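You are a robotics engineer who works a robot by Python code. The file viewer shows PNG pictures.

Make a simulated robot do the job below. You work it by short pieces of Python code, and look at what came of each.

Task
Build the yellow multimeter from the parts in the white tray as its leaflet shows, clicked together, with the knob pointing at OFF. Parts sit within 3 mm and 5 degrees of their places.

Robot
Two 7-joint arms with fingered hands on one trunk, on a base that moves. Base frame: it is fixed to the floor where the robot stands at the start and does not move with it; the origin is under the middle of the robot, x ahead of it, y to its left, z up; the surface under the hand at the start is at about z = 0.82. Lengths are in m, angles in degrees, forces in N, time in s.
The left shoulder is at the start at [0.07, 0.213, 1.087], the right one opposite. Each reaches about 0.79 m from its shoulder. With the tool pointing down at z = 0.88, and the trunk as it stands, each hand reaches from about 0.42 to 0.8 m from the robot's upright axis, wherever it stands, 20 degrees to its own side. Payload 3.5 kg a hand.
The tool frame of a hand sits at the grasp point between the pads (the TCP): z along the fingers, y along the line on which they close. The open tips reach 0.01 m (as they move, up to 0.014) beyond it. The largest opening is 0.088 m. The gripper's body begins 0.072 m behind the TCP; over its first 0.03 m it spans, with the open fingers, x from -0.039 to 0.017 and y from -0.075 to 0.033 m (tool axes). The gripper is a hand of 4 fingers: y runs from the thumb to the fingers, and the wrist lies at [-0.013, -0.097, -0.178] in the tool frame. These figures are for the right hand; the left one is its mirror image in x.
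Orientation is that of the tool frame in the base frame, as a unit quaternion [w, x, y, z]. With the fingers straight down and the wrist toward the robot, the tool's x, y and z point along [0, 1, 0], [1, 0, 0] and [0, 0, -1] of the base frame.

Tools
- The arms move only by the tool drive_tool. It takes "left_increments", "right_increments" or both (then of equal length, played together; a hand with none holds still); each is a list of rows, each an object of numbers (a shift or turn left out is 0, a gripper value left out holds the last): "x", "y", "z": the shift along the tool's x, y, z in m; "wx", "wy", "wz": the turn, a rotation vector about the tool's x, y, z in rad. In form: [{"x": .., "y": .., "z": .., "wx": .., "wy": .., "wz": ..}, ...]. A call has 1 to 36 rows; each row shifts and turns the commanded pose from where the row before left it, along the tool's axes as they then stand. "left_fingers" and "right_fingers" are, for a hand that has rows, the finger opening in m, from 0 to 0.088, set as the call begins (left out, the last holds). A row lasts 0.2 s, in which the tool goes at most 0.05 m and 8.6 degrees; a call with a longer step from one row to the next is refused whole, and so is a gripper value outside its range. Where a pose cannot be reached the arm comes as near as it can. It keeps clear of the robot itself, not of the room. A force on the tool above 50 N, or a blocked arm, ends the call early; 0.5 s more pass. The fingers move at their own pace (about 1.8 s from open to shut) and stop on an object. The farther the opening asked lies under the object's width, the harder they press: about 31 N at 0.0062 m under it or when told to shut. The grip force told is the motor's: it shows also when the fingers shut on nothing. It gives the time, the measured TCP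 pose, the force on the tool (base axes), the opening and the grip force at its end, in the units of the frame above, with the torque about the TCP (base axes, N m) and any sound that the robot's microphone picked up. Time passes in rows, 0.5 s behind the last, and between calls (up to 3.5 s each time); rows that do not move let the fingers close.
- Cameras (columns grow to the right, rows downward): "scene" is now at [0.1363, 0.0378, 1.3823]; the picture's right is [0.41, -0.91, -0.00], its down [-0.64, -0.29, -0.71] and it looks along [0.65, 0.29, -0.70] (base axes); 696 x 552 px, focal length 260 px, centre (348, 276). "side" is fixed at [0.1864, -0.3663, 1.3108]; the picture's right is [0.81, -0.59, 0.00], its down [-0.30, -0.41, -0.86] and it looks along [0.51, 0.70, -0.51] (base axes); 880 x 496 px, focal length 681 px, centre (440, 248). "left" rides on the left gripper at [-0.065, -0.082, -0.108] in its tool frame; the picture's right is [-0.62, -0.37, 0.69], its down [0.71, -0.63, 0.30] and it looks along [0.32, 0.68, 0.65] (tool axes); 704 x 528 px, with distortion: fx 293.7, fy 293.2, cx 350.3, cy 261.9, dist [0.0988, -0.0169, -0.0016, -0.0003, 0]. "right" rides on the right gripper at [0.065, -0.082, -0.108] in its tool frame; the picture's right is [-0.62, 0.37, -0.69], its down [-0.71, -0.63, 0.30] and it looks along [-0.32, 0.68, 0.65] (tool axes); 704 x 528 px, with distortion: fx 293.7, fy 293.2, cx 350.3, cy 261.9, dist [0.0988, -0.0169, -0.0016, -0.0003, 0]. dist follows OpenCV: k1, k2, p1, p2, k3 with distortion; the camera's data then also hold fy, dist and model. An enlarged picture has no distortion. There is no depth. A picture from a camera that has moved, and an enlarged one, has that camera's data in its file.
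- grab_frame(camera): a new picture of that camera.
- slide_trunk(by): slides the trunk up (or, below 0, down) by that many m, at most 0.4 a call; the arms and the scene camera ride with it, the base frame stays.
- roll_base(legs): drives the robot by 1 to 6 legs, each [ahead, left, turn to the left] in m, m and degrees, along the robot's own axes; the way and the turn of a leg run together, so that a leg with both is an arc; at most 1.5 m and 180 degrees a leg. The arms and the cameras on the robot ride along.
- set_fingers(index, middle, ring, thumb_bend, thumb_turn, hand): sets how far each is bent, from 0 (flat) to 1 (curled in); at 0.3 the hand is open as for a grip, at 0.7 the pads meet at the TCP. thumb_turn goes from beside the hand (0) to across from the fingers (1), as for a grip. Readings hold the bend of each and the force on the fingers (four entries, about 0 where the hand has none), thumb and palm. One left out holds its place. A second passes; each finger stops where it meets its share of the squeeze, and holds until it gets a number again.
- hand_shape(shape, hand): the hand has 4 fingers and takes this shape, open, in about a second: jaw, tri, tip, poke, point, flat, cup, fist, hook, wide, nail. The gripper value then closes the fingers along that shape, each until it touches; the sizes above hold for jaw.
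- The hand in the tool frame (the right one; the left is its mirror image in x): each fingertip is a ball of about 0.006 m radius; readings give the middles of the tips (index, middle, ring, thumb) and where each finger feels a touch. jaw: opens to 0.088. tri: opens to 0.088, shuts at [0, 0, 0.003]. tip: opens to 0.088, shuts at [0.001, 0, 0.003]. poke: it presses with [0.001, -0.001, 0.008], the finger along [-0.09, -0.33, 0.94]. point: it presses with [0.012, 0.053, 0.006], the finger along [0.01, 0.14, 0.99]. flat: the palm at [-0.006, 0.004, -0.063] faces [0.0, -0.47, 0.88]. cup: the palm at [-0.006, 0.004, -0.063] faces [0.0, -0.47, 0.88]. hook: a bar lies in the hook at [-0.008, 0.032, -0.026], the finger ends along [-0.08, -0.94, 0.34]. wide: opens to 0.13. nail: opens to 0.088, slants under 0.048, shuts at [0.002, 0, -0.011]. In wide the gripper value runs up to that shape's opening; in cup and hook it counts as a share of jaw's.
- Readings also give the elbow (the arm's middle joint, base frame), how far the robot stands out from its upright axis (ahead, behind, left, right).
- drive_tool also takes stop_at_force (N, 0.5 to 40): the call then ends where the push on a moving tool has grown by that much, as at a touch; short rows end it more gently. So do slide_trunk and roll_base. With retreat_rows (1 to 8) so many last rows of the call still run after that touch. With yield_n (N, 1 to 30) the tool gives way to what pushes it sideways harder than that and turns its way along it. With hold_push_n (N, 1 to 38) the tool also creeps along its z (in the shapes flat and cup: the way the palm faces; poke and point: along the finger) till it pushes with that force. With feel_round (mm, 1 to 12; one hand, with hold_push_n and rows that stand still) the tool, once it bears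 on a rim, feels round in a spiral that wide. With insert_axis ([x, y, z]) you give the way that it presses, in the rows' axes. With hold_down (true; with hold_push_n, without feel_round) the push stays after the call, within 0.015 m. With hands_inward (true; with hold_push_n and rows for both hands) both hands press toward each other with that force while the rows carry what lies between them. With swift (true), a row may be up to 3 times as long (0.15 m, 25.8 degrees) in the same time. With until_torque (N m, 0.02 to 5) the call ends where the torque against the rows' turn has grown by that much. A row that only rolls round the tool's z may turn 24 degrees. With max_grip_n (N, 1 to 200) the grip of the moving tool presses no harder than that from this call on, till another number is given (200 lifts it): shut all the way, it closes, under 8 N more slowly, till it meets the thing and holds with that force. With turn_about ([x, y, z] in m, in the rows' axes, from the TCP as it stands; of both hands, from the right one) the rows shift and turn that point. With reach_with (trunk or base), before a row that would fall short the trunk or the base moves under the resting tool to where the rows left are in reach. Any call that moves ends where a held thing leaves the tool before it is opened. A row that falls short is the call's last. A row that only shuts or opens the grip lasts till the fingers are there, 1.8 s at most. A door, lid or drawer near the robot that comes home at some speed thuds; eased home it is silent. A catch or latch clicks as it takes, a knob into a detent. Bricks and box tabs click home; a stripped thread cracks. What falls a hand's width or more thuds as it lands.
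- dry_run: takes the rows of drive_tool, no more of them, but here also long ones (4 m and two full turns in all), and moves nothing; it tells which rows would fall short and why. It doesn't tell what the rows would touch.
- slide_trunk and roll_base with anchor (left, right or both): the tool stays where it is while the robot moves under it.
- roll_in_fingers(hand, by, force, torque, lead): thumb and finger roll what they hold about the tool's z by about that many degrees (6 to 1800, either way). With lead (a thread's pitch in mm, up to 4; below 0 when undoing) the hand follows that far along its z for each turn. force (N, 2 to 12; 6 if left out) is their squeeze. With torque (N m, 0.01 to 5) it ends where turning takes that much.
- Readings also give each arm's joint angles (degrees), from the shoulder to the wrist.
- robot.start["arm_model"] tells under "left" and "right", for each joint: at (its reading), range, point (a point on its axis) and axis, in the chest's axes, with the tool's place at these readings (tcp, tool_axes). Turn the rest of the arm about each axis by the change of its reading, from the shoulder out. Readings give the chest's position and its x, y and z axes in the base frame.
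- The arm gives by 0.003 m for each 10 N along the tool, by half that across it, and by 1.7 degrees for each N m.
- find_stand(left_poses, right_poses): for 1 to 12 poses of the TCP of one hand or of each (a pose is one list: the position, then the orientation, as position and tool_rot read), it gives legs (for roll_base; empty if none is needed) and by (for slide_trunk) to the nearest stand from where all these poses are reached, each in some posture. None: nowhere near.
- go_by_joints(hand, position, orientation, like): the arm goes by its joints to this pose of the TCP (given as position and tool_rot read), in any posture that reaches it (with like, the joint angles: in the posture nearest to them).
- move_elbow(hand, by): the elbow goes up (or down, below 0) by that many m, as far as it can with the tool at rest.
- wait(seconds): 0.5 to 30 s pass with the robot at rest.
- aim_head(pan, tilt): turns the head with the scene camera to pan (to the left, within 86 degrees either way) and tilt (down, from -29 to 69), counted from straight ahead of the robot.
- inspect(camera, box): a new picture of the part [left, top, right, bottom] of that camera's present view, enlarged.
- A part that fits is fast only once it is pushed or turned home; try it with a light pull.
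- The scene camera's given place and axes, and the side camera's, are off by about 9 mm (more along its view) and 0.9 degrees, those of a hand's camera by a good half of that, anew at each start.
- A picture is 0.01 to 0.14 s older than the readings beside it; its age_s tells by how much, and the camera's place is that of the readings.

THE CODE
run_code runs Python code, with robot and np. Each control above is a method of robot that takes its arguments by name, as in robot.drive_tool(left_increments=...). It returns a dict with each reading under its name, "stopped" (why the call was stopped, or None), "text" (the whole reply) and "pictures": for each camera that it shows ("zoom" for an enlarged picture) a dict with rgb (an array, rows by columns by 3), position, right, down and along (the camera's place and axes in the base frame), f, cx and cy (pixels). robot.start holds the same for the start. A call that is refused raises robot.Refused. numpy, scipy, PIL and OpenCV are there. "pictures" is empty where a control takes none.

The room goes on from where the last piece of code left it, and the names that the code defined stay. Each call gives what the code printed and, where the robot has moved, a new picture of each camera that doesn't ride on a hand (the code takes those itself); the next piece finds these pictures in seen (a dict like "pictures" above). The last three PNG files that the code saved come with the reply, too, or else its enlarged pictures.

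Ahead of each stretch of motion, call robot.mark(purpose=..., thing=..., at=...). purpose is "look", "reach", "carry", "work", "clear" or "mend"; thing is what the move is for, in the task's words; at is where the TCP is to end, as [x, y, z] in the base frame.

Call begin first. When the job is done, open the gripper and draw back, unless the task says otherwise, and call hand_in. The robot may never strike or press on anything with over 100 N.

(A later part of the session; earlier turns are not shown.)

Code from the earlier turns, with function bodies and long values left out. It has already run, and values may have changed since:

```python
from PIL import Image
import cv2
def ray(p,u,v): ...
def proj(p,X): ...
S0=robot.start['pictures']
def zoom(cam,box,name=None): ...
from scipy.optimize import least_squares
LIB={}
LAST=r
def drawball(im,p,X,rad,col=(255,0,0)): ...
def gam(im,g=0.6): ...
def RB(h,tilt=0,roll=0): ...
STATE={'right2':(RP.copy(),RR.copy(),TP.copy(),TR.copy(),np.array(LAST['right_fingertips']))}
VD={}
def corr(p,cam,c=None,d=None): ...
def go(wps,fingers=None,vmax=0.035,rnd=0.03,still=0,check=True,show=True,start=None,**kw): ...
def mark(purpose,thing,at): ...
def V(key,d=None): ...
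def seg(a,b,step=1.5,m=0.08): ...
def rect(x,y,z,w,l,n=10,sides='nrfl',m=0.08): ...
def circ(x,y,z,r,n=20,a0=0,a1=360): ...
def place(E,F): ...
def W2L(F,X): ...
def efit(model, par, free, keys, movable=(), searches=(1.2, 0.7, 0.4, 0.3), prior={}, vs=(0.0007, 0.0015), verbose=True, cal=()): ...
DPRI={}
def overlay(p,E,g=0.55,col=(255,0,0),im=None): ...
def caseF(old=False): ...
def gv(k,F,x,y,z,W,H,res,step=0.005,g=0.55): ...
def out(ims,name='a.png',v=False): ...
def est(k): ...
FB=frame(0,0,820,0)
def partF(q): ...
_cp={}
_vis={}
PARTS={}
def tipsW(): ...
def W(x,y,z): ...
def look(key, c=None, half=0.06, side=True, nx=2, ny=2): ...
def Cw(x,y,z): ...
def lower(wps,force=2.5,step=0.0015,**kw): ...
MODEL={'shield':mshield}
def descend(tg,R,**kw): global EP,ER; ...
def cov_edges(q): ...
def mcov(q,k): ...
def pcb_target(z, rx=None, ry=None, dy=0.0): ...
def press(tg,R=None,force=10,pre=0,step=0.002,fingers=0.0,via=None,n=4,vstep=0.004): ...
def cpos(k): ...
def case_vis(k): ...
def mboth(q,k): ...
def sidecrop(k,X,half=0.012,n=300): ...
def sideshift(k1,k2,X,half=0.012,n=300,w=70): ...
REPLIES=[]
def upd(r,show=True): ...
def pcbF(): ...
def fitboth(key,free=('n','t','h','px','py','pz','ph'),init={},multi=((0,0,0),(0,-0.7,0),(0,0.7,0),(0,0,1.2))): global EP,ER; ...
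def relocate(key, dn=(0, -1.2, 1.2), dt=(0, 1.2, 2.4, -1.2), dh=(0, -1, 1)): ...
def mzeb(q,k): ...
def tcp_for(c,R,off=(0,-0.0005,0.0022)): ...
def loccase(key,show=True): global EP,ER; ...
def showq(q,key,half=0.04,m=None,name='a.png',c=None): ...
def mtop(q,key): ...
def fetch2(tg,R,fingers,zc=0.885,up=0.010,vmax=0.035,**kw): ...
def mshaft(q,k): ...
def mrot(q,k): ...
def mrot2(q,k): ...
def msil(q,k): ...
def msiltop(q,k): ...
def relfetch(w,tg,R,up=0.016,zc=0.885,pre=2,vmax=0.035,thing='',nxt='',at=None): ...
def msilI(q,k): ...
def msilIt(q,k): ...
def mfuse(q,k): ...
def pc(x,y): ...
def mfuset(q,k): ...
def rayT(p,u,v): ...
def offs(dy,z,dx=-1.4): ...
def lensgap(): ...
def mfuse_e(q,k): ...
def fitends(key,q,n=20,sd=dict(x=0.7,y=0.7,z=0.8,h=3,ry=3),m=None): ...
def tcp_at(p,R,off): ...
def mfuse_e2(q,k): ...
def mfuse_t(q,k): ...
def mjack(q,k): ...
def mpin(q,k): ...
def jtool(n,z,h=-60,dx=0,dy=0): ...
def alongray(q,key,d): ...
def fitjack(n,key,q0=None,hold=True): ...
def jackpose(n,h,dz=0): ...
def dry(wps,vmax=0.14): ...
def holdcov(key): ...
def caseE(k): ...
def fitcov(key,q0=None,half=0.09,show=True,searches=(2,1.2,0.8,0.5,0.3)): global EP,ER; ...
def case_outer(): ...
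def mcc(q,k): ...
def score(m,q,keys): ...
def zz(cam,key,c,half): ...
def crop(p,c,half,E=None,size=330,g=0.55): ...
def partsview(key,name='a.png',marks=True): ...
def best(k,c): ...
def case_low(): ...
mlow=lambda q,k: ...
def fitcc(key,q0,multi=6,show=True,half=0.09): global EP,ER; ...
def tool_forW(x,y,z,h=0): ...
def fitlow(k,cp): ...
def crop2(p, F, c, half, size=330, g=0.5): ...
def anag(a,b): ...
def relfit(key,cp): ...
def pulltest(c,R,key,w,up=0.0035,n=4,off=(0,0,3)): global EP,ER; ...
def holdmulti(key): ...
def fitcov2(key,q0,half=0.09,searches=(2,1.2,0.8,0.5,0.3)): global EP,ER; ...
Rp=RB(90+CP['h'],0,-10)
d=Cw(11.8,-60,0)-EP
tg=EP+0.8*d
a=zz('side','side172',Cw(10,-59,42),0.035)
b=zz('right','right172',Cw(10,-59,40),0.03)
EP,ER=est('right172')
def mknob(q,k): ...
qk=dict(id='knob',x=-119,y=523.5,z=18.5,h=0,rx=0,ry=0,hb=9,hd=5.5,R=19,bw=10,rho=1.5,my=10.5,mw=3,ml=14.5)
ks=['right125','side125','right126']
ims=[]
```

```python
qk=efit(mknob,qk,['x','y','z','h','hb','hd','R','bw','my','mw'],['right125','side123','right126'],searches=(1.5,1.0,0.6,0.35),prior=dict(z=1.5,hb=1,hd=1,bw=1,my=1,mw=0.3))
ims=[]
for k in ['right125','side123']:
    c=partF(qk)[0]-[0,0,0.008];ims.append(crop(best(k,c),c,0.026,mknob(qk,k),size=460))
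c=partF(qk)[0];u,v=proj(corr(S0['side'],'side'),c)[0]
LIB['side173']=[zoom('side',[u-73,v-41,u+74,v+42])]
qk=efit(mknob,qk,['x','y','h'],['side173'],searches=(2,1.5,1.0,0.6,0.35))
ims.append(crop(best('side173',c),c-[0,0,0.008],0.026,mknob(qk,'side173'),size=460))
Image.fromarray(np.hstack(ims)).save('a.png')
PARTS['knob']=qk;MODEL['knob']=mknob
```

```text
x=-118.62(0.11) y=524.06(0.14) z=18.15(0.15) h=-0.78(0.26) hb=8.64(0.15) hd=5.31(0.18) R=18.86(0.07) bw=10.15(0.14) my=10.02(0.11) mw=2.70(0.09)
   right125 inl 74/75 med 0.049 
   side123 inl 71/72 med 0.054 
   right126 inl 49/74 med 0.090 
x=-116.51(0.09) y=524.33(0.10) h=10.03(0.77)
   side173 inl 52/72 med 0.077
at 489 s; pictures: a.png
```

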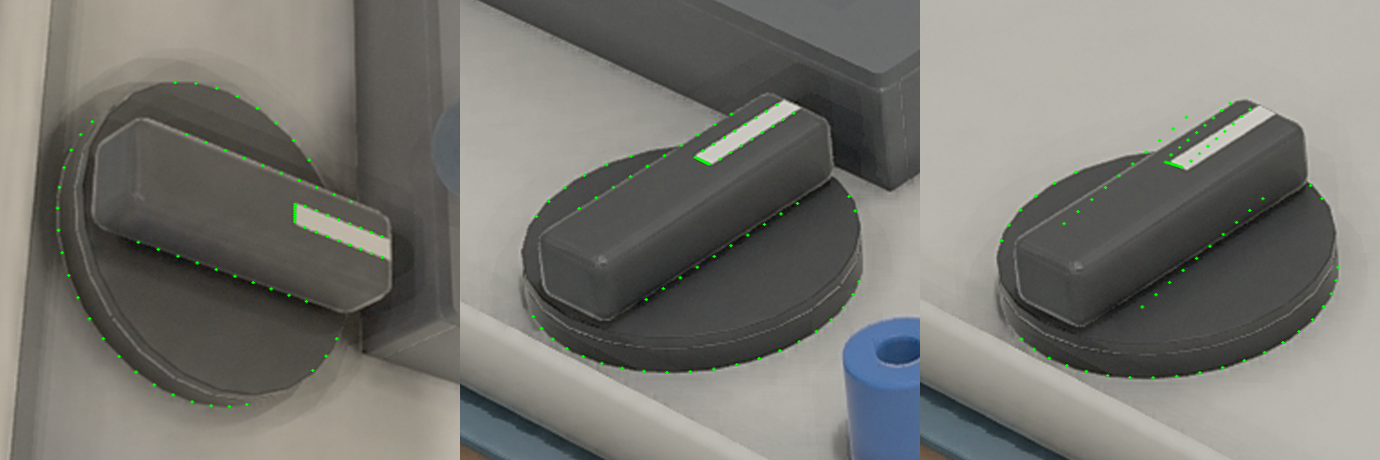

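```python
qk.update(x=-116.5,y=524.0,h=-1.0)
qk=efit(mknob,qk,['x','y','h'],['side173'],searches=(1.0,0.6,0.35));PARTS['knob']=qk
for r in REPLIES[72:87]: print(r['clock'],r['right_grip_width'],round(r['right_position'][2]*1000-820,1),np.round(np.array(r['right_fingertips'])[[0,3]]*1000,1).tolist(),r.get('right_touch'),r['right_finger forces'])
ims=[]
for k in ['side111','side113','side116','side117']:
    if k in LIB:
        rk=k.replace('side','right');c=STATE[rk][0]+[0,0,0.008];ims.append(crop(best(k,c),c,0.022,None,size=340))
ims2=[]
for k in ['right111','right113','right116','right117']:
    c=STATE[k][0]+[0,0,0.008];ims2.append(crop(best(k,c),c,0.022,None,size=340))
Image.fromarray(np.vstack([np.hstack(ims),np.hstack(ims2)])).save('a.png')
c=W(81,533,13);u,v=proj(corr(S0['side'],'side'),c)[0]
LIB['side174']=[zoom('side',[u-73,v-41,u+74,v+42])]
Image.fromarray(gam(LIB['side174'][0]['rgb'],0.7)).resize((1408,794),Image.LANCZOS).save('b.png')
c=Cw(0,54,36);p=zz('side','side174',c,0.025);Image.fromarray(gam(p['rgb'],0.5)).resize((1408,794),Image.LANCZOS).save('c.png')
```

```text
x=-116.50(0.07) y=524.37(0.09) h=-0.99(0.53)
   side173 inl 72/72 med 0.049 
323.3 0.0794 61.2 [[0.1, 43.2, 3.2], [0.4, -47.4, 1.9]] None [0.0, 0.1, 0.0, 0.0, 0.0, 0.1]
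325.9 0.0157 27.0 [[1.5, 13.0, -10.4], [1.3, -15.0, -12.5]] None [0.0, 0.0, 0.0, 0.0, 0.0, 0.1]
327.5 0.0149 5.9 [[1.5, 13.0, -10.4], [1.8, -13.8, -11.1]] None [0.0, 0.0, 0.0, 0.1, 0.0, 0.0]
329.9 0.0158 -1.1 [[2.8, 13.7, -11.1], [1.8, -13.8, -11.1]] [[0.0053, 0.0111, -0.0053], None, None, None] [0.4, 0.1, 0.0, 0.1, 0.1, 0.0]
330.6 0.0161 -0.9 [[1.2, 14.6, -10.6], [1.8, -13.8, -11.1]] [[0.0057, 0.0107, -0.0036], None, None, None] [2.6, 0.1, 0.1, 0.0, 0.0, 0.0]
332.7 0.0007 -0.9 [[3.1, 5.2, -10.7], [2.1, -7.6, -12.1]] [[0.0029, 0.002, -0.0054], None, None, [0.001, -0.0033, -0.0086]] [7.4, 0.1, 0.0, 0.1, 5.0, 0.0]
333.7 0.0 17.9 [[3.2, 5.3, -10.0], [2.1, -7.6, -12.1]] [[0.0027, 0.001, -0.0067], None, None, [0.0022, -0.0028, -0.0068]] [3.9, 0.0, 0.0, 0.0, 3.8, 0.0]
338.2 0.0 32.6 [[3.2, 5.3, -10.0], [2.2, -8.3, -10.7]] [[0.0007, 0.0013, -0.0077], None, None, [0.0017, -0.0036, -0.0076]] [4.4, 0.0, 0.0, 0.0, 4.6, 0.1]
340.6 0.0 24.5 [[3.2, 5.3, -10.0], [3.8, -7.7, -11.6]] [[0.0015, 0.001, -0.0062], None, None, [0.0021, -0.0038, -0.0079]] [5.6, 0.0, 0.0, 0.0, 4.7, 0.1]
343.2 0.0079 33.8 [[3.3, 9.5, -10.0], [3.7, -10.4, -10.7]] None [0.0, 0.0, 0.0, 0.0, 0.1, 0.0]
347.0 0.0 25.1 [[3.5, 4.0, -10.2], [2.6, -4.5, -12.6]] None [0.0, 0.0, 0.0, 0.0, 0.0, 0.1]
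348.7 0.0 22.1 [[4.1, 3.4, -10.8], [0.9, -4.9, -13.0]] [None, None, None, [0.001, -0.0028, -0.0085]] [0.0, 0.0, 0.0, 0.0, 15.4, 0.0]
350.0 0.0 38.5 [[4.7, 4.4, -9.8], [2.2, -5.0, -12.0]] None [0.0, 0.0, 0.0, 0.1, 0.0, 0.0]
353.7 0.0 43.3 [[4.7, 4.4, -9.8], [2.2, -5.0, -12.0]] None [0.1, 0.1, 0.0, 0.1, 0.0, 0.0]
354.6 0.0795 43.3 [[6.5, 44.6, 4.0], [0.5, -46.9, 2.4]] None [0.1, 0.0, 0.0, 0.1, 0.0, 0.0]
at 489 s; pictures: a.png, b.png, c.png
```

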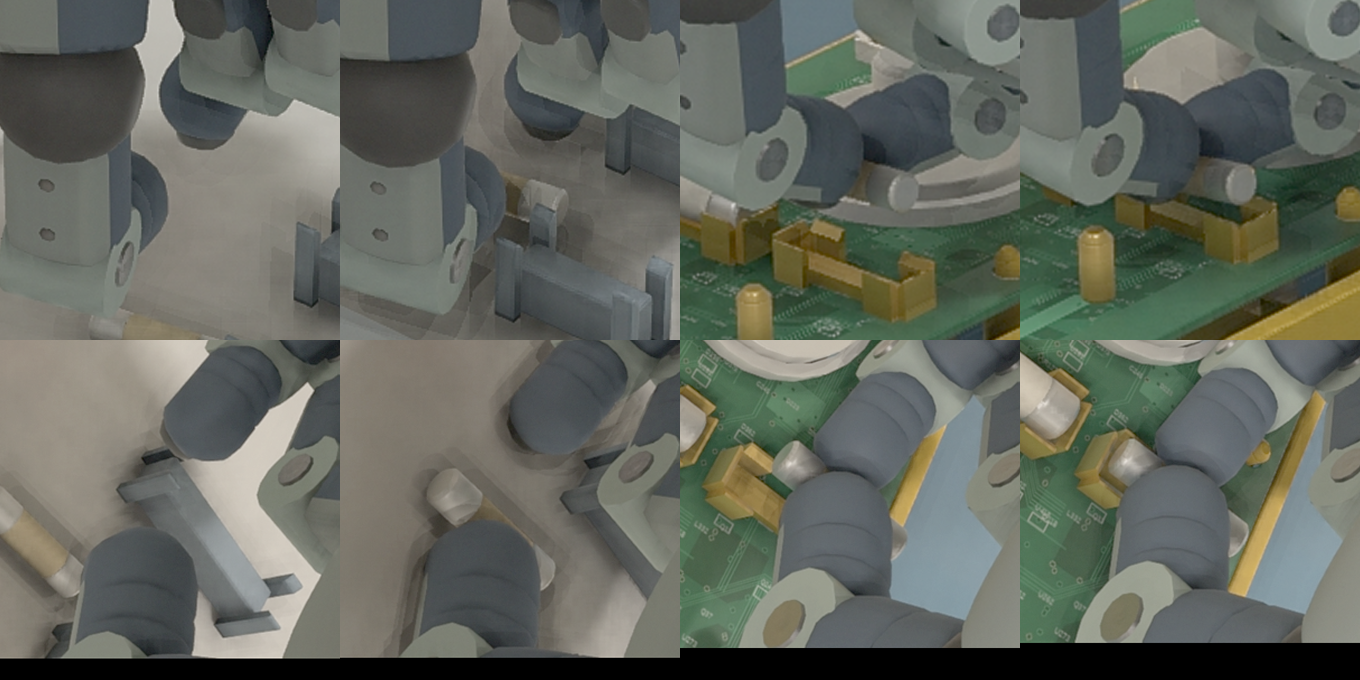

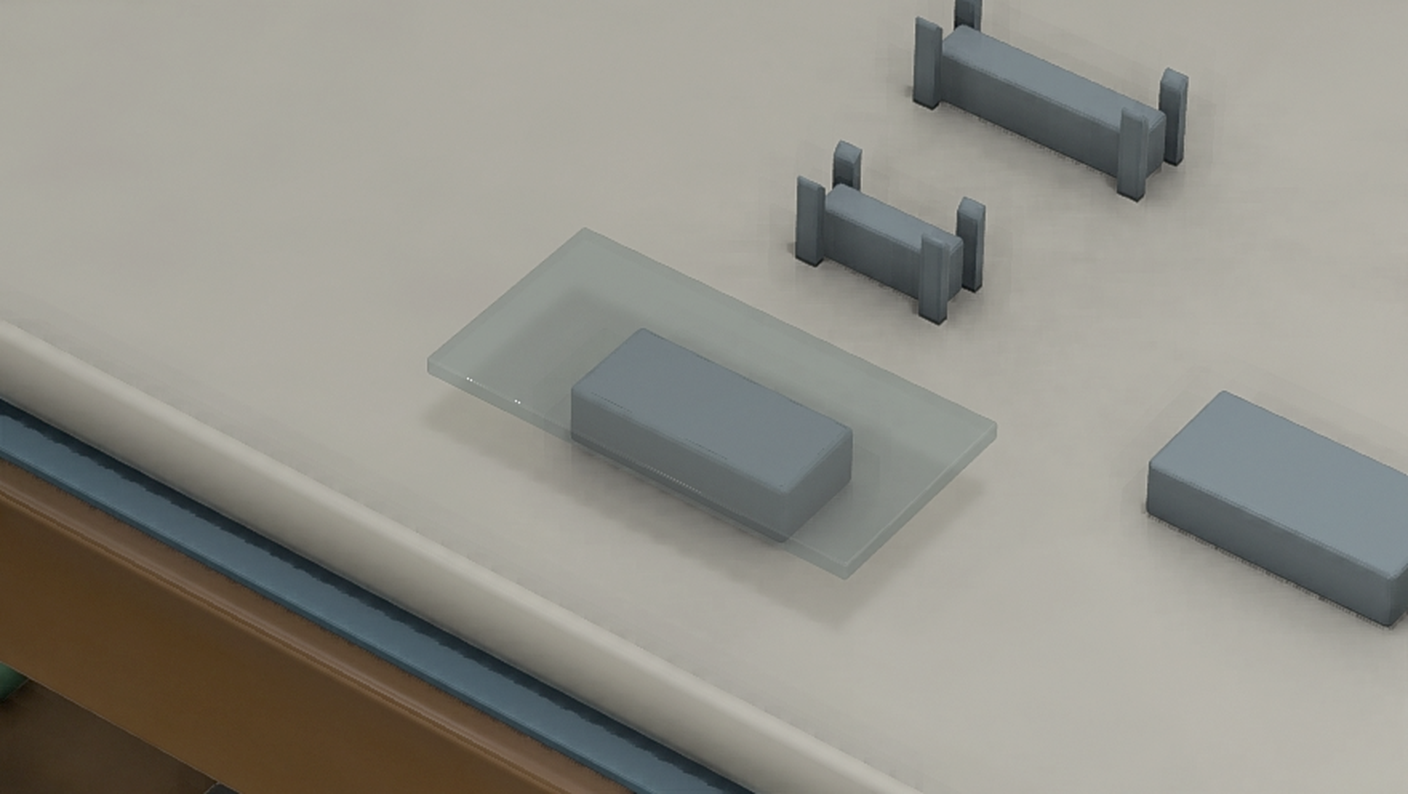

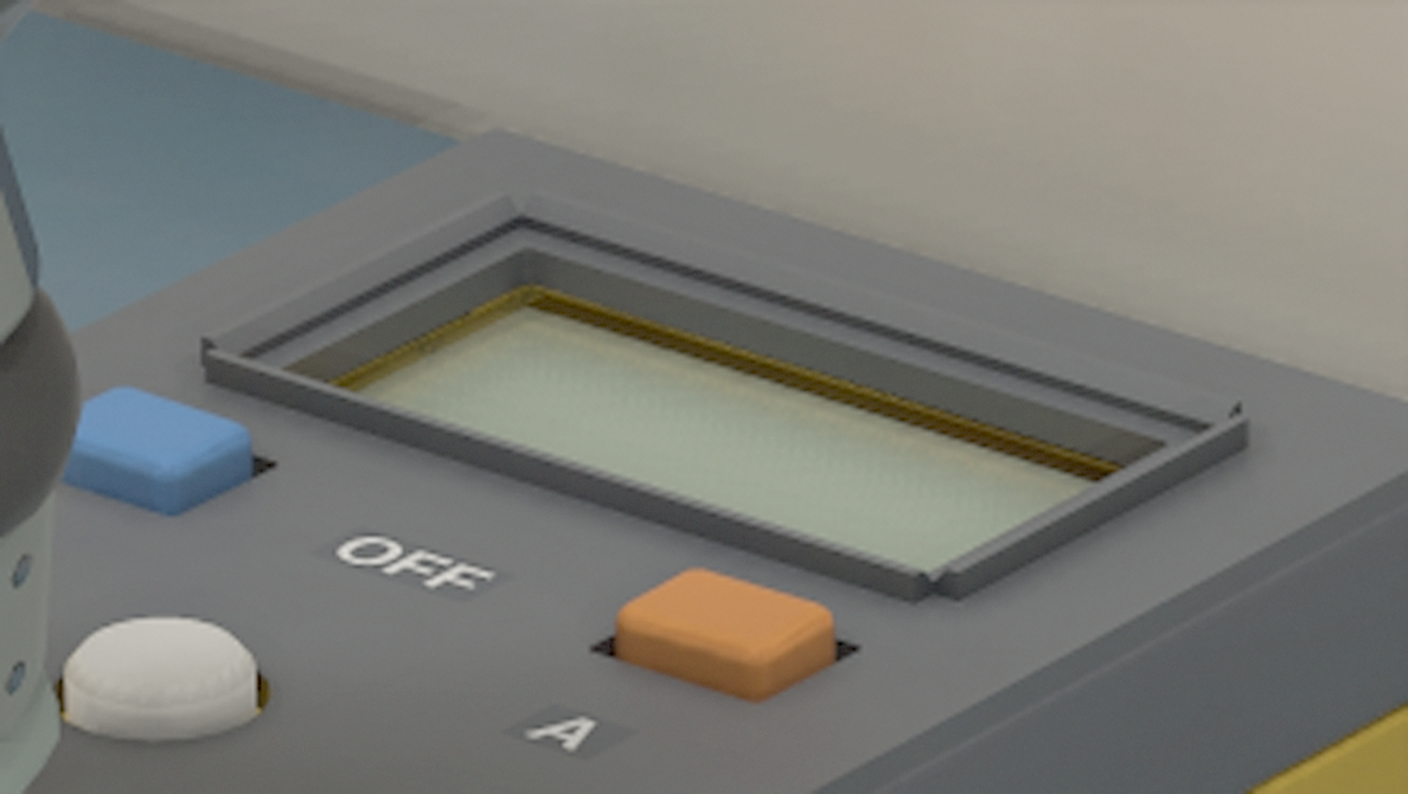

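```python
ql=dict(PARTS['lens'],x=82,y=532,d=1.8,rx=0,ry=0,h=-0.8)
def mlens(q,k):
    F=partF(q)
    if k not in _cp: _cp[k]=V(k)[0]['position']
    if (k,'lens') not in _vis: _vis[(k,'lens')]=W2L(F,_cp[k])
    c=_vis[(k,'lens')];s=('n' if c[1]<-q['l']/2 else 'f' if c[1]>q['l']/2 else '')+('r' if c[0]>q['w']/2 else 'l' if c[0]<-q['w']/2 else '')
    top=''.join(a for a in 'nrfl' if a not in s)
    E=[rect(0,0,0,q['w'],q['l'],16,top,m=0.04)]
    if s: E.append(rect(0,0,-q['d'],q['w'],q['l'],16,s,m=0.04))
    return place(np.vstack(E),F)
C=[]
for dx in (-2,0,2):
  for dy in (-2,0,2):
    qq=efit(mlens,dict(ql,x=ql['x']+dx,y=ql['y']+dy),['x','y','h'],['side174'],searches=(2,1.2,0.6,0.35),verbose=False);C.append((score(mlens,qq,['side174']),qq))
C.sort(key=lambda a:-a[0]);ql=efit(mlens,C[0][1],['x','y','h','w','l'],['side174'],searches=(0.6,0.35))
a=overlay(V('side174')[0],mlens(ql,'side174'),g=0.7)
b=gv('side174',FB,80,545,13,500,496,0.00022,0.01,g=0.7)
out([a,b],'a.png')
c=Cw(0,54,36);LIB['side175']=[zz('side','side175',c,0.03)['raw']]
u,v=proj(seen['scene'],c)[0]
out([gv('side175',caseF(),0,54,36,700,480,0.00011,0.005),gv('side175',caseF(),0,54,38,700,480,0.00011,0.005)],'b.png')
```

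```text
x=491.84(806.19) y=-523.80(92000.96) h=-0.61(13686.17) w=-785.96(337.35) l=0.00(14056.87)
   side174 inl 16/64 med 0.000
at 489 s; pictures: a.png, b.png
```

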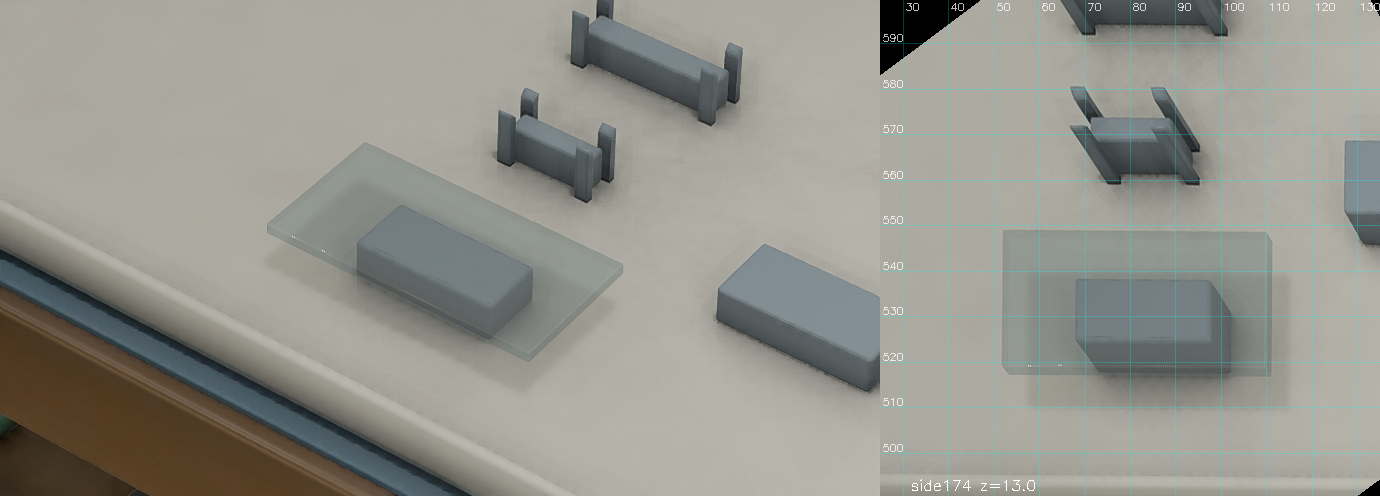

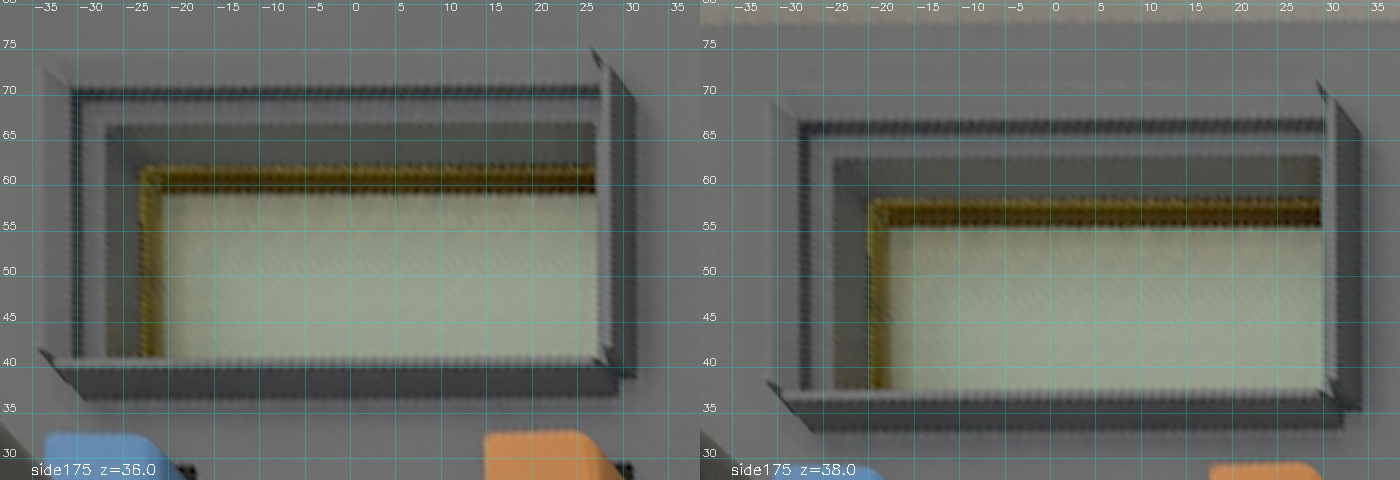

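```python
ql=dict(PARTS['lens'],x=81,y=534,z=13.0,w=58,l=30,d=1.5,rx=0,ry=0,h=-0.7)
ql=efit(mlens,ql,['x','y','h'],['side174'],searches=(1.0,0.6,0.35),prior=dict(x=1,y=1,h=1));PARTS['lens']=ql;MODEL['lens']=mlens
Rl=RB(ql['h'],0,0)
gl=tcp_at(W(ql['x'],ql['y'],16.5),Rl,(2,0,-10.5))
mark("clear","red jack",EP+[0,0,0.015])
r=go([(EP+[0,0,0.015],ER)],vmax=0.008,rnd=0.001,check=False)
P,R=EP,ER; upd(robot.hand_shape(shape='nail',hand='right')); EP,ER=P,R
mark("reach","clear lens",gl)
r=fetch2(gl+[0,0,0.014],Rl,0.040,zc=0.882,up=0.002)
print(LAST['right_fingertips'])
look('right176',c=W(81,534,13))
EP,ER=est('right176');print(W2L(FB,EP))
showq(ql,'right176',0.04)
```

```text
x=81.04(0.09) y=533.89(0.08) h=-0.34(0.27)
   side174 inl 56/64 med 0.149 
t 490.2 stop: None | B [0.776  0.2428 0.8821] read-cam [-1.1  1.4  0.5] h 89.63 tilt 0.04 -10.12 F [0.0, -0.2, -0.1] T [-0.03, 0.01, -0.01] w 0.0076 gf 0.2 ff [0.0, 0.0, 0.1, 0.1, 0.0, 0.0]
   > right joints allow a turn about the tool's z of: [310.0, -120.0]
t 491.1 stop: None | B [0.7759 0.2426 0.8819] read-cam [-1.2  1.4  0.4] h 89.63 tilt 0.04 -10.09 F [0.9, 0.0, 0.3] T [0.0, 0.01, 0.01] w 0.0802 gf 0.1 ff [0.0, 0.0, 0.0, 0.0, 0.0, 0.0]
t 495.8 stop: None | B [ 0.5345 -0.0853  0.8405] read-cam [-1.   1.4 -0.3] h -0.38 tilt 0.16 0.16 F [1.0, 0.7, 0.3] T [0.03, -0.01, -0.01] w 0.0415 gf 0.2 ff [0.0, 0.0, 0.0, 0.0, 0.1, 0.0]
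   > right joints allow a turn about the tool's z of: [280.0, -180.0]
[[0.0014, 0.0256, -0.0111], [-0.0073, -0.0032, -0.0396], [-0.0201, -0.0052, -0.0464], [-0.0006, -0.027, -0.0119]]
[ 84.2915 534.1883  20.3195]
at 496 s; pictures: scene, side, a.png
```

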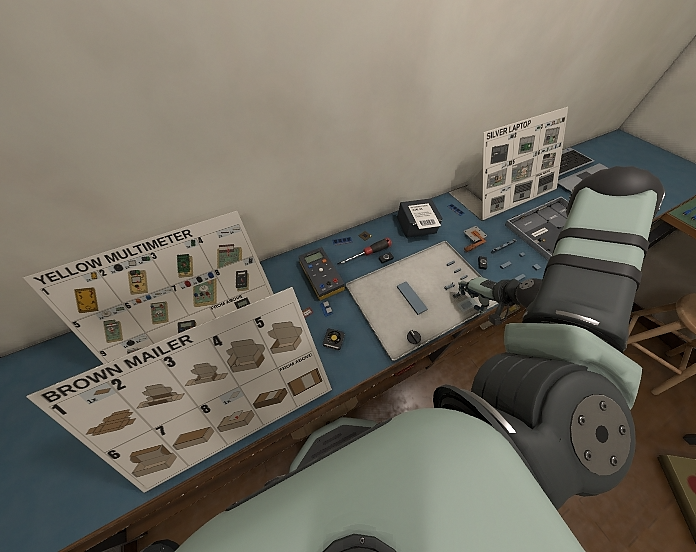

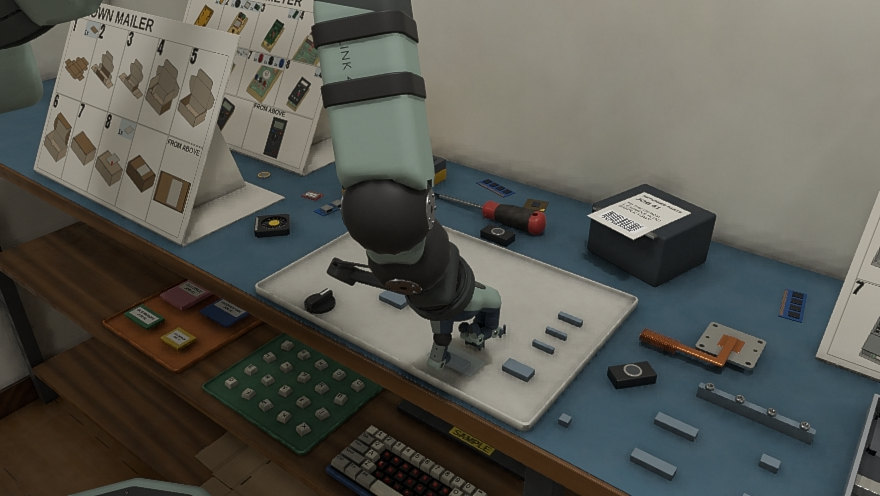

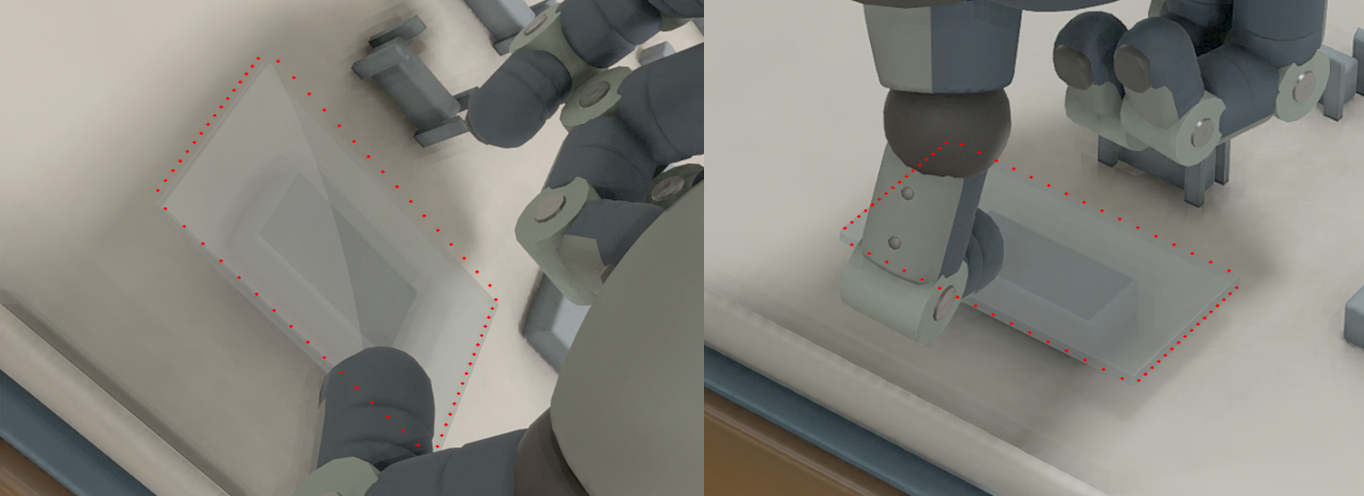

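```python
print(PARTS['k2'],PARTS['k1'])
qb=dict(id='lb',x=82.5,y=531.5,z=11.5,w=29.5,l=13.5,d=7.8,h=-0.5,rho=0.6)
for kk in [k for k in _vis if k[1] in ('lb',)]: _vis.pop(kk)
qb=efit(msil,dict(qb,x=83,y=531.5+2),['x','y','w','l'],['side174'],searches=(2,1.2,0.6,0.35),prior=dict(w=1,l=1))
m=lambda q,k: np.vstack([mlens(q,k),msil(qb,k)])
C=[]
for d in ([0,0,0],[1,0,0],[-1,0,0],[0,1,0],[0,-1,0],[0,0,1],[0,0,-1]):
    VD['right176']=DPRI['right176'].copy();VD['right176'][:3]+=np.array(d)*0.001
    qq=efit(m,ql,['x','y','z','h','w','l','d'],['right176','side174'],['right176'],searches=(1.5,1.0,0.6,0.35),prior=dict(x=1,y=1,z=0.5,w=0.5,l=0.5,d=0.3),verbose=False);C.append((score(m,qq,['right176','side174']),qq,VD['right176'].copy()))
C.sort(key=lambda a:-a[0]);print([round(c[0]) for c in C]);ql=C[0][1];VD['right176']=C[0][2];EP,ER=est('right176');print({k:round(v,2) for k,v in ql.items() if k!='id'},W2L(FB,EP).round(2));PARTS['lens']=ql
T=tipsW();print([W2L(FB,t).round(1) for t in T[[0,3]]])
a=zz('side','side176',T[3],0.025);b=zz('right','right176',T[3]+ER@np.array([0,-0.008,0]),0.025)
ia=gam(a['rgb'],0.55).copy();drawball(ia,a,T[3],0.006,(0,255,0));ib=gam(b['rgb'],0.55).copy();drawball(ib,b,T[3],0.006,(0,255,0))
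out([ia[:,90:790],ib[16:512]],'b.png');ZA,ZB=a,b
showq(ql,'right176',0.04,m=m)
```

```text
{'id': 'k2', 'x': 142.06570748365556, 'y': 612.2950799249487, 'z': 11.560140928862035, 'h': -0.45, 'w': 25.54203487364422, 'l': 5.058448571070947, 'd': 7.9, 'rho': 0.8} {'id': 'k1', 'x': 139.85083867953725, 'y': 644.7852471093044, 'z': 10.889139928868673, 'h': -0.45, 'w': 26.24952090547276, 'l': 6.469106236843157, 'd': 7.9, 'rho': 0.8}
x=81.53(0.07) y=533.63(0.09) w=30.08(0.14) l=12.90(0.17)
   side174 inl 45/50 med 0.028 
[169, 166, 160, 158, 148, 141, 140]
{'x': 82.19, 'y': 533.33, 'z': 13.57, 'h': -0.42, 'w': 57.19, 'l': 30.21, 'd': 1.24, 'rx': 0, 'ry': 0} [ 84.27 535.28  20.73]
[array([ 83.1, 560.9,  31.8]), array([ 84.7, 508.3,  32.7])]
at 496 s; pictures: b.png, a.png
```

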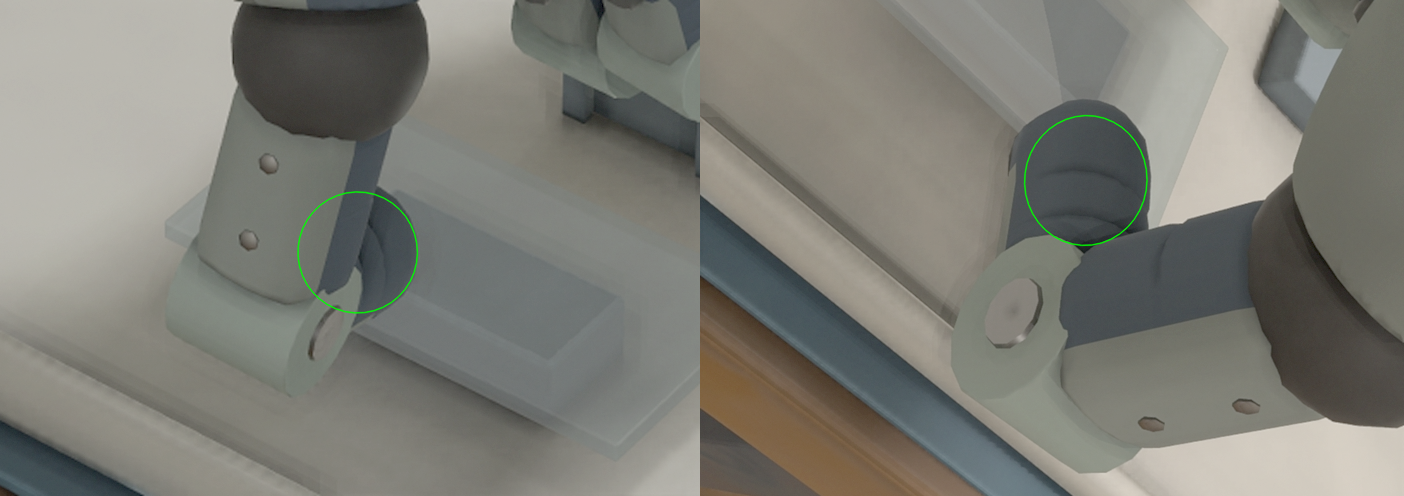

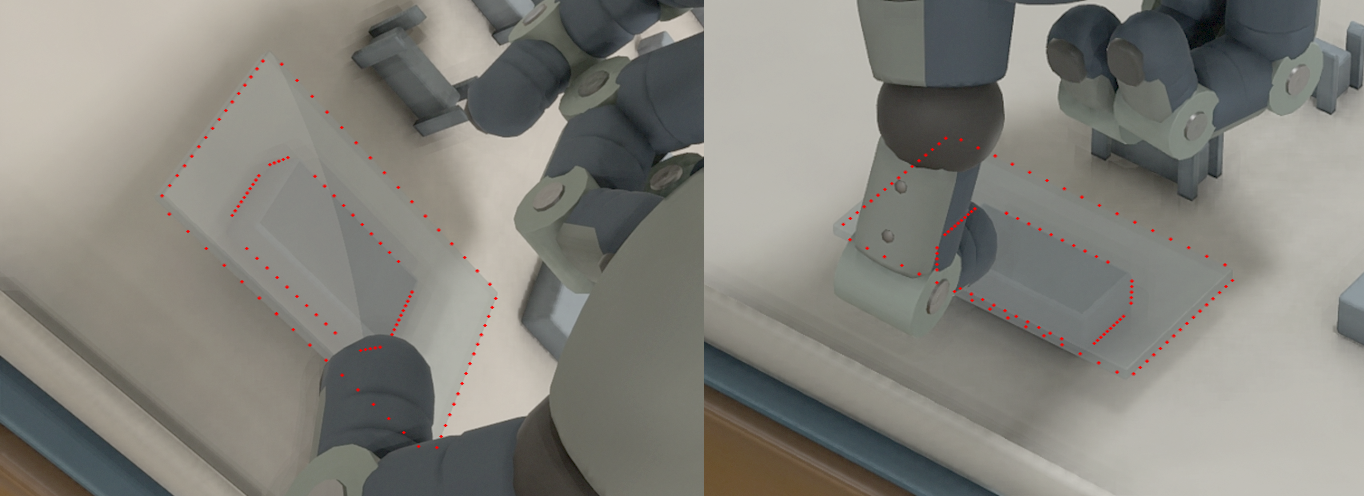

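```python
VD['right176']=DPRI['right176'].copy();EP,ER=est('right176')
ZB=corr(ZB['raw'],'right176')
oa,da=ray(ZA,418,333);ob,db=ray(ZB,312,328)
ex=ER[:,0]
# hub centre c, half width hw: c-hw*ex on side ray (right hub), c+hw*ex on hand ray (left hub)
for hw in (0.007,0.008):
    A=np.zeros((3,3));b=np.zeros(3)
    for o,d,s in ((oa,da,-1),(ob,db,1)):
        M=np.eye(3)-np.outer(d,d);A+=M;b+=M@(o-s*hw*ex)
    c=np.linalg.solve(A,b);print('hub in tool',(ER.T@(c-EP)*1000).round(1))
ql=dict(ql,x=81.2,y=533.8,z=13.0,w=58,l=30,d=1.5,h=-0.5);PARTS['lens']=ql
p=zz('right','right176',W(81,534,12),0.032)
im=cv2.cvtColor(p['rgb'],cv2.COLOR_RGB2GRAY);im=cv2.createCLAHE(4.0,(4,4)).apply(cv2.GaussianBlur(im,(0,0),0.8));im=cv2.cvtColor(im,cv2.COLOR_GRAY2RGB)
im=cv2.resize(im,None,fx=2,fy=2,interpolation=cv2.INTER_CUBIC)
E=np.vstack([place(rect(0,0,0,58,30,12,m=0),partF(ql)),place(rect(0,0,0,qb['w'],qb['l'],6,m=0),partF(qb))])
for u,v in proj(p,E[:,:3]): cv2.circle(im,(int(2*u+0.5),int(2*v+0.5)),2,(255,0,0),-1)
Image.fromarray(im).save('a.png');ZC=p
```

```text
hub in tool [ -2.5 -43.5 -17.9]
hub in tool [ -2.4 -44.4 -19.2]
at 496 s; pictures: a.png
```

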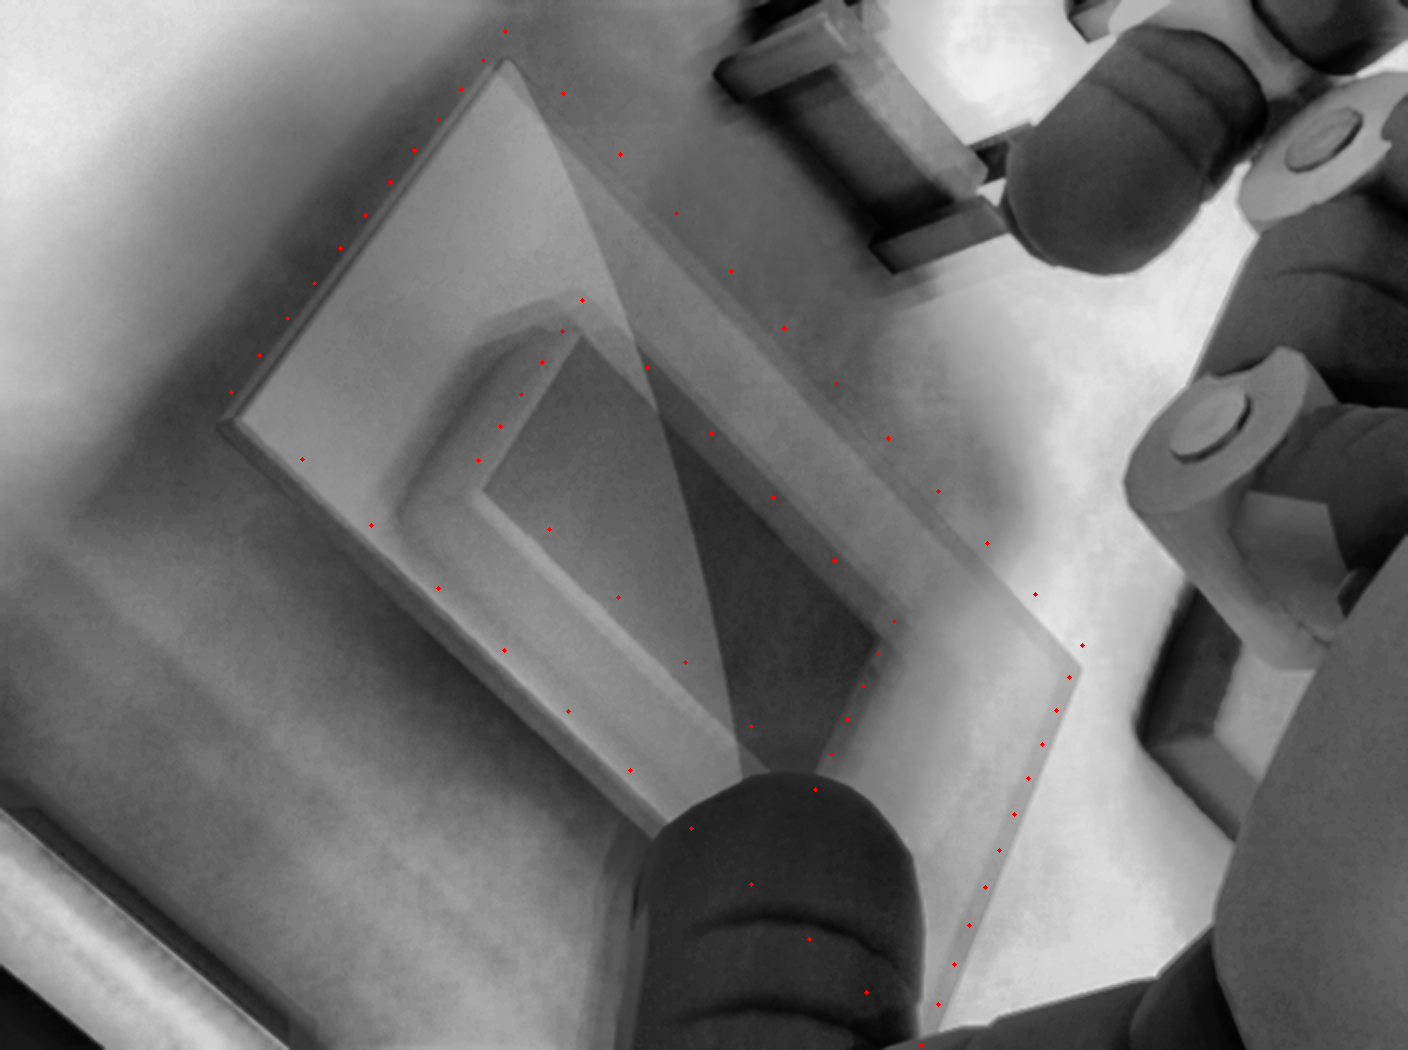

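```python
ps=V('side174')[0]
def onz(p,u,v,z):
    o,d=ray(p,u,v);return o+d*((0.820+z/1000-o[2])/d[2])
k=880/1408
cs={n:W2L(FB,onz(ps,u*k,v*k,13.0)).round(2) for n,(u,v) in dict(fl=(585,227.5),nl=(427.5,359),fr=(997,421),nr=(846,565)).items()};print(cs)
posts={n:W2L(FB,onz(ps,u*k,v*k,3.7)).round(2) for n,(u,v) in dict(pl=(813,266),pr=(937,323)).items()};print(posts)
P3=[W(*cs['fl']),W(*cs['nl']),W(*cs['fr'])];uv=np.array([(509,60),(238,418),(1082,668)])/2-0.25
def f(x):
    p=corr(ZC['raw'],'right176',d=np.r_[x[:3]/1000,0,0,0]);return np.r_[(proj(p,np.array(P3))-uv).ravel()/1.2,(x[:3]-DPRI['right176'][:3]*1000)/1.2]
s=least_squares(f,np.zeros(3));print(s.x,s.fun.round(2))
VD['right176']=np.r_[s.x/1000,0,0,0];EP,ER=est('right176');print(W2L(FB,EP))
```

```text
{'fl': array([ 52.28, 548.96,  13.  ]), 'nl': array([ 51.98, 519.08,  13.  ]), 'fr': array([109.82, 548.81,  13.  ]), 'nr': array([109.76, 518.81,  13.  ])}
{'pl': array([ 71.31, 568.69,   3.7 ]), 'pr': array([ 88.88, 568.71,   3.7 ])}
[-0.1589  2.4261  0.1403] [ 0.24 -0.23 -0.72  2.12  0.63 -2.69  0.38  1.33  0.27]
[ 82.9118 535.1038  20.639 ]
at 496 s; pictures: none, as the robot has not moved
```

```python
ql.update(x=81.0,y=533.9,w=57.8,h=-0.25);PARTS['lens']=ql
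Rl=RB(-0.25,0,0)
tg=tcp_at(W(81.0,533.9,16.3),Rl,(0.8,-0.7,-11.5))
print(W2L(FB,tg))
r=descend(tg,Rl,stop_at_force=3)
print(LAST['right_fingertips'])
look('right177',c=W(81,534,13))
def clahe(p,k=2):
    im=cv2.cvtColor(p['rgb'],cv2.COLOR_RGB2GRAY);im=cv2.createCLAHE(4.0,(4,4)).apply(cv2.GaussianBlur(im,(0,0),0.8));im=cv2.cvtColor(im,cv2.COLOR_GRAY2RGB)
    return cv2.resize(im,None,fx=k,fy=k,interpolation=cv2.INTER_CUBIC)
def lensview(key,q,name='a.png',half=0.032):
    global ZC,ZS
    c=partF(q)[0];ZC=zz('right',key,c,half);im=clahe(ZC)
    E=place(rect(0,0,0,q['w'],q['l'],12,m=0),partF(q))
    for u,v in proj(ZC,E[:,:3]): cv2.circle(im,(int(2*u+0.5),int(2*v+0.5)),2,(255,0,0),-1)
    Image.fromarray(im).save(name)
    ZS=zz('side',key.replace('right','side'),c,0.026);im=clahe(ZS,1.6)
    for u,v in proj(ZS,E[:,:3]): cv2.circle(im,(int(1.6*u+0.5),int(1.6*v+0.5)),2,(255,0,0),-1)
    Image.fromarray(im).save('b.png')
VD['right177']=VD['right176'].copy();EP,ER=est('right177');print(W2L(FB,EP))
lensview('right177',ql)
```

```text
[ 81.803  534.5965   4.8   ]
t 497.1 stop: None | B [ 0.5335 -0.0811  0.8244] read-cam [-0.1 -1.1  0.4] h -0.37 tilt -0.19 -0.04 F [0.3, 0.2, 0.1] T [0.04, -0.03, -0.04] w 0.0415 gf 0.1 ff [0.0, 0.1, 0.0, 0.1, 0.0, 0.0]
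   > right joints allow a turn about the tool's z of: [280.0, -180.0]
[[0.0014, 0.0256, -0.0111], [-0.0073, -0.0032, -0.0396], [-0.0201, -0.0052, -0.0464], [-0.0006, -0.027, -0.0119]]
[ 78.7276 534.06     4.5557]
at 497 s; pictures: scene, side, a.png, b.png
```

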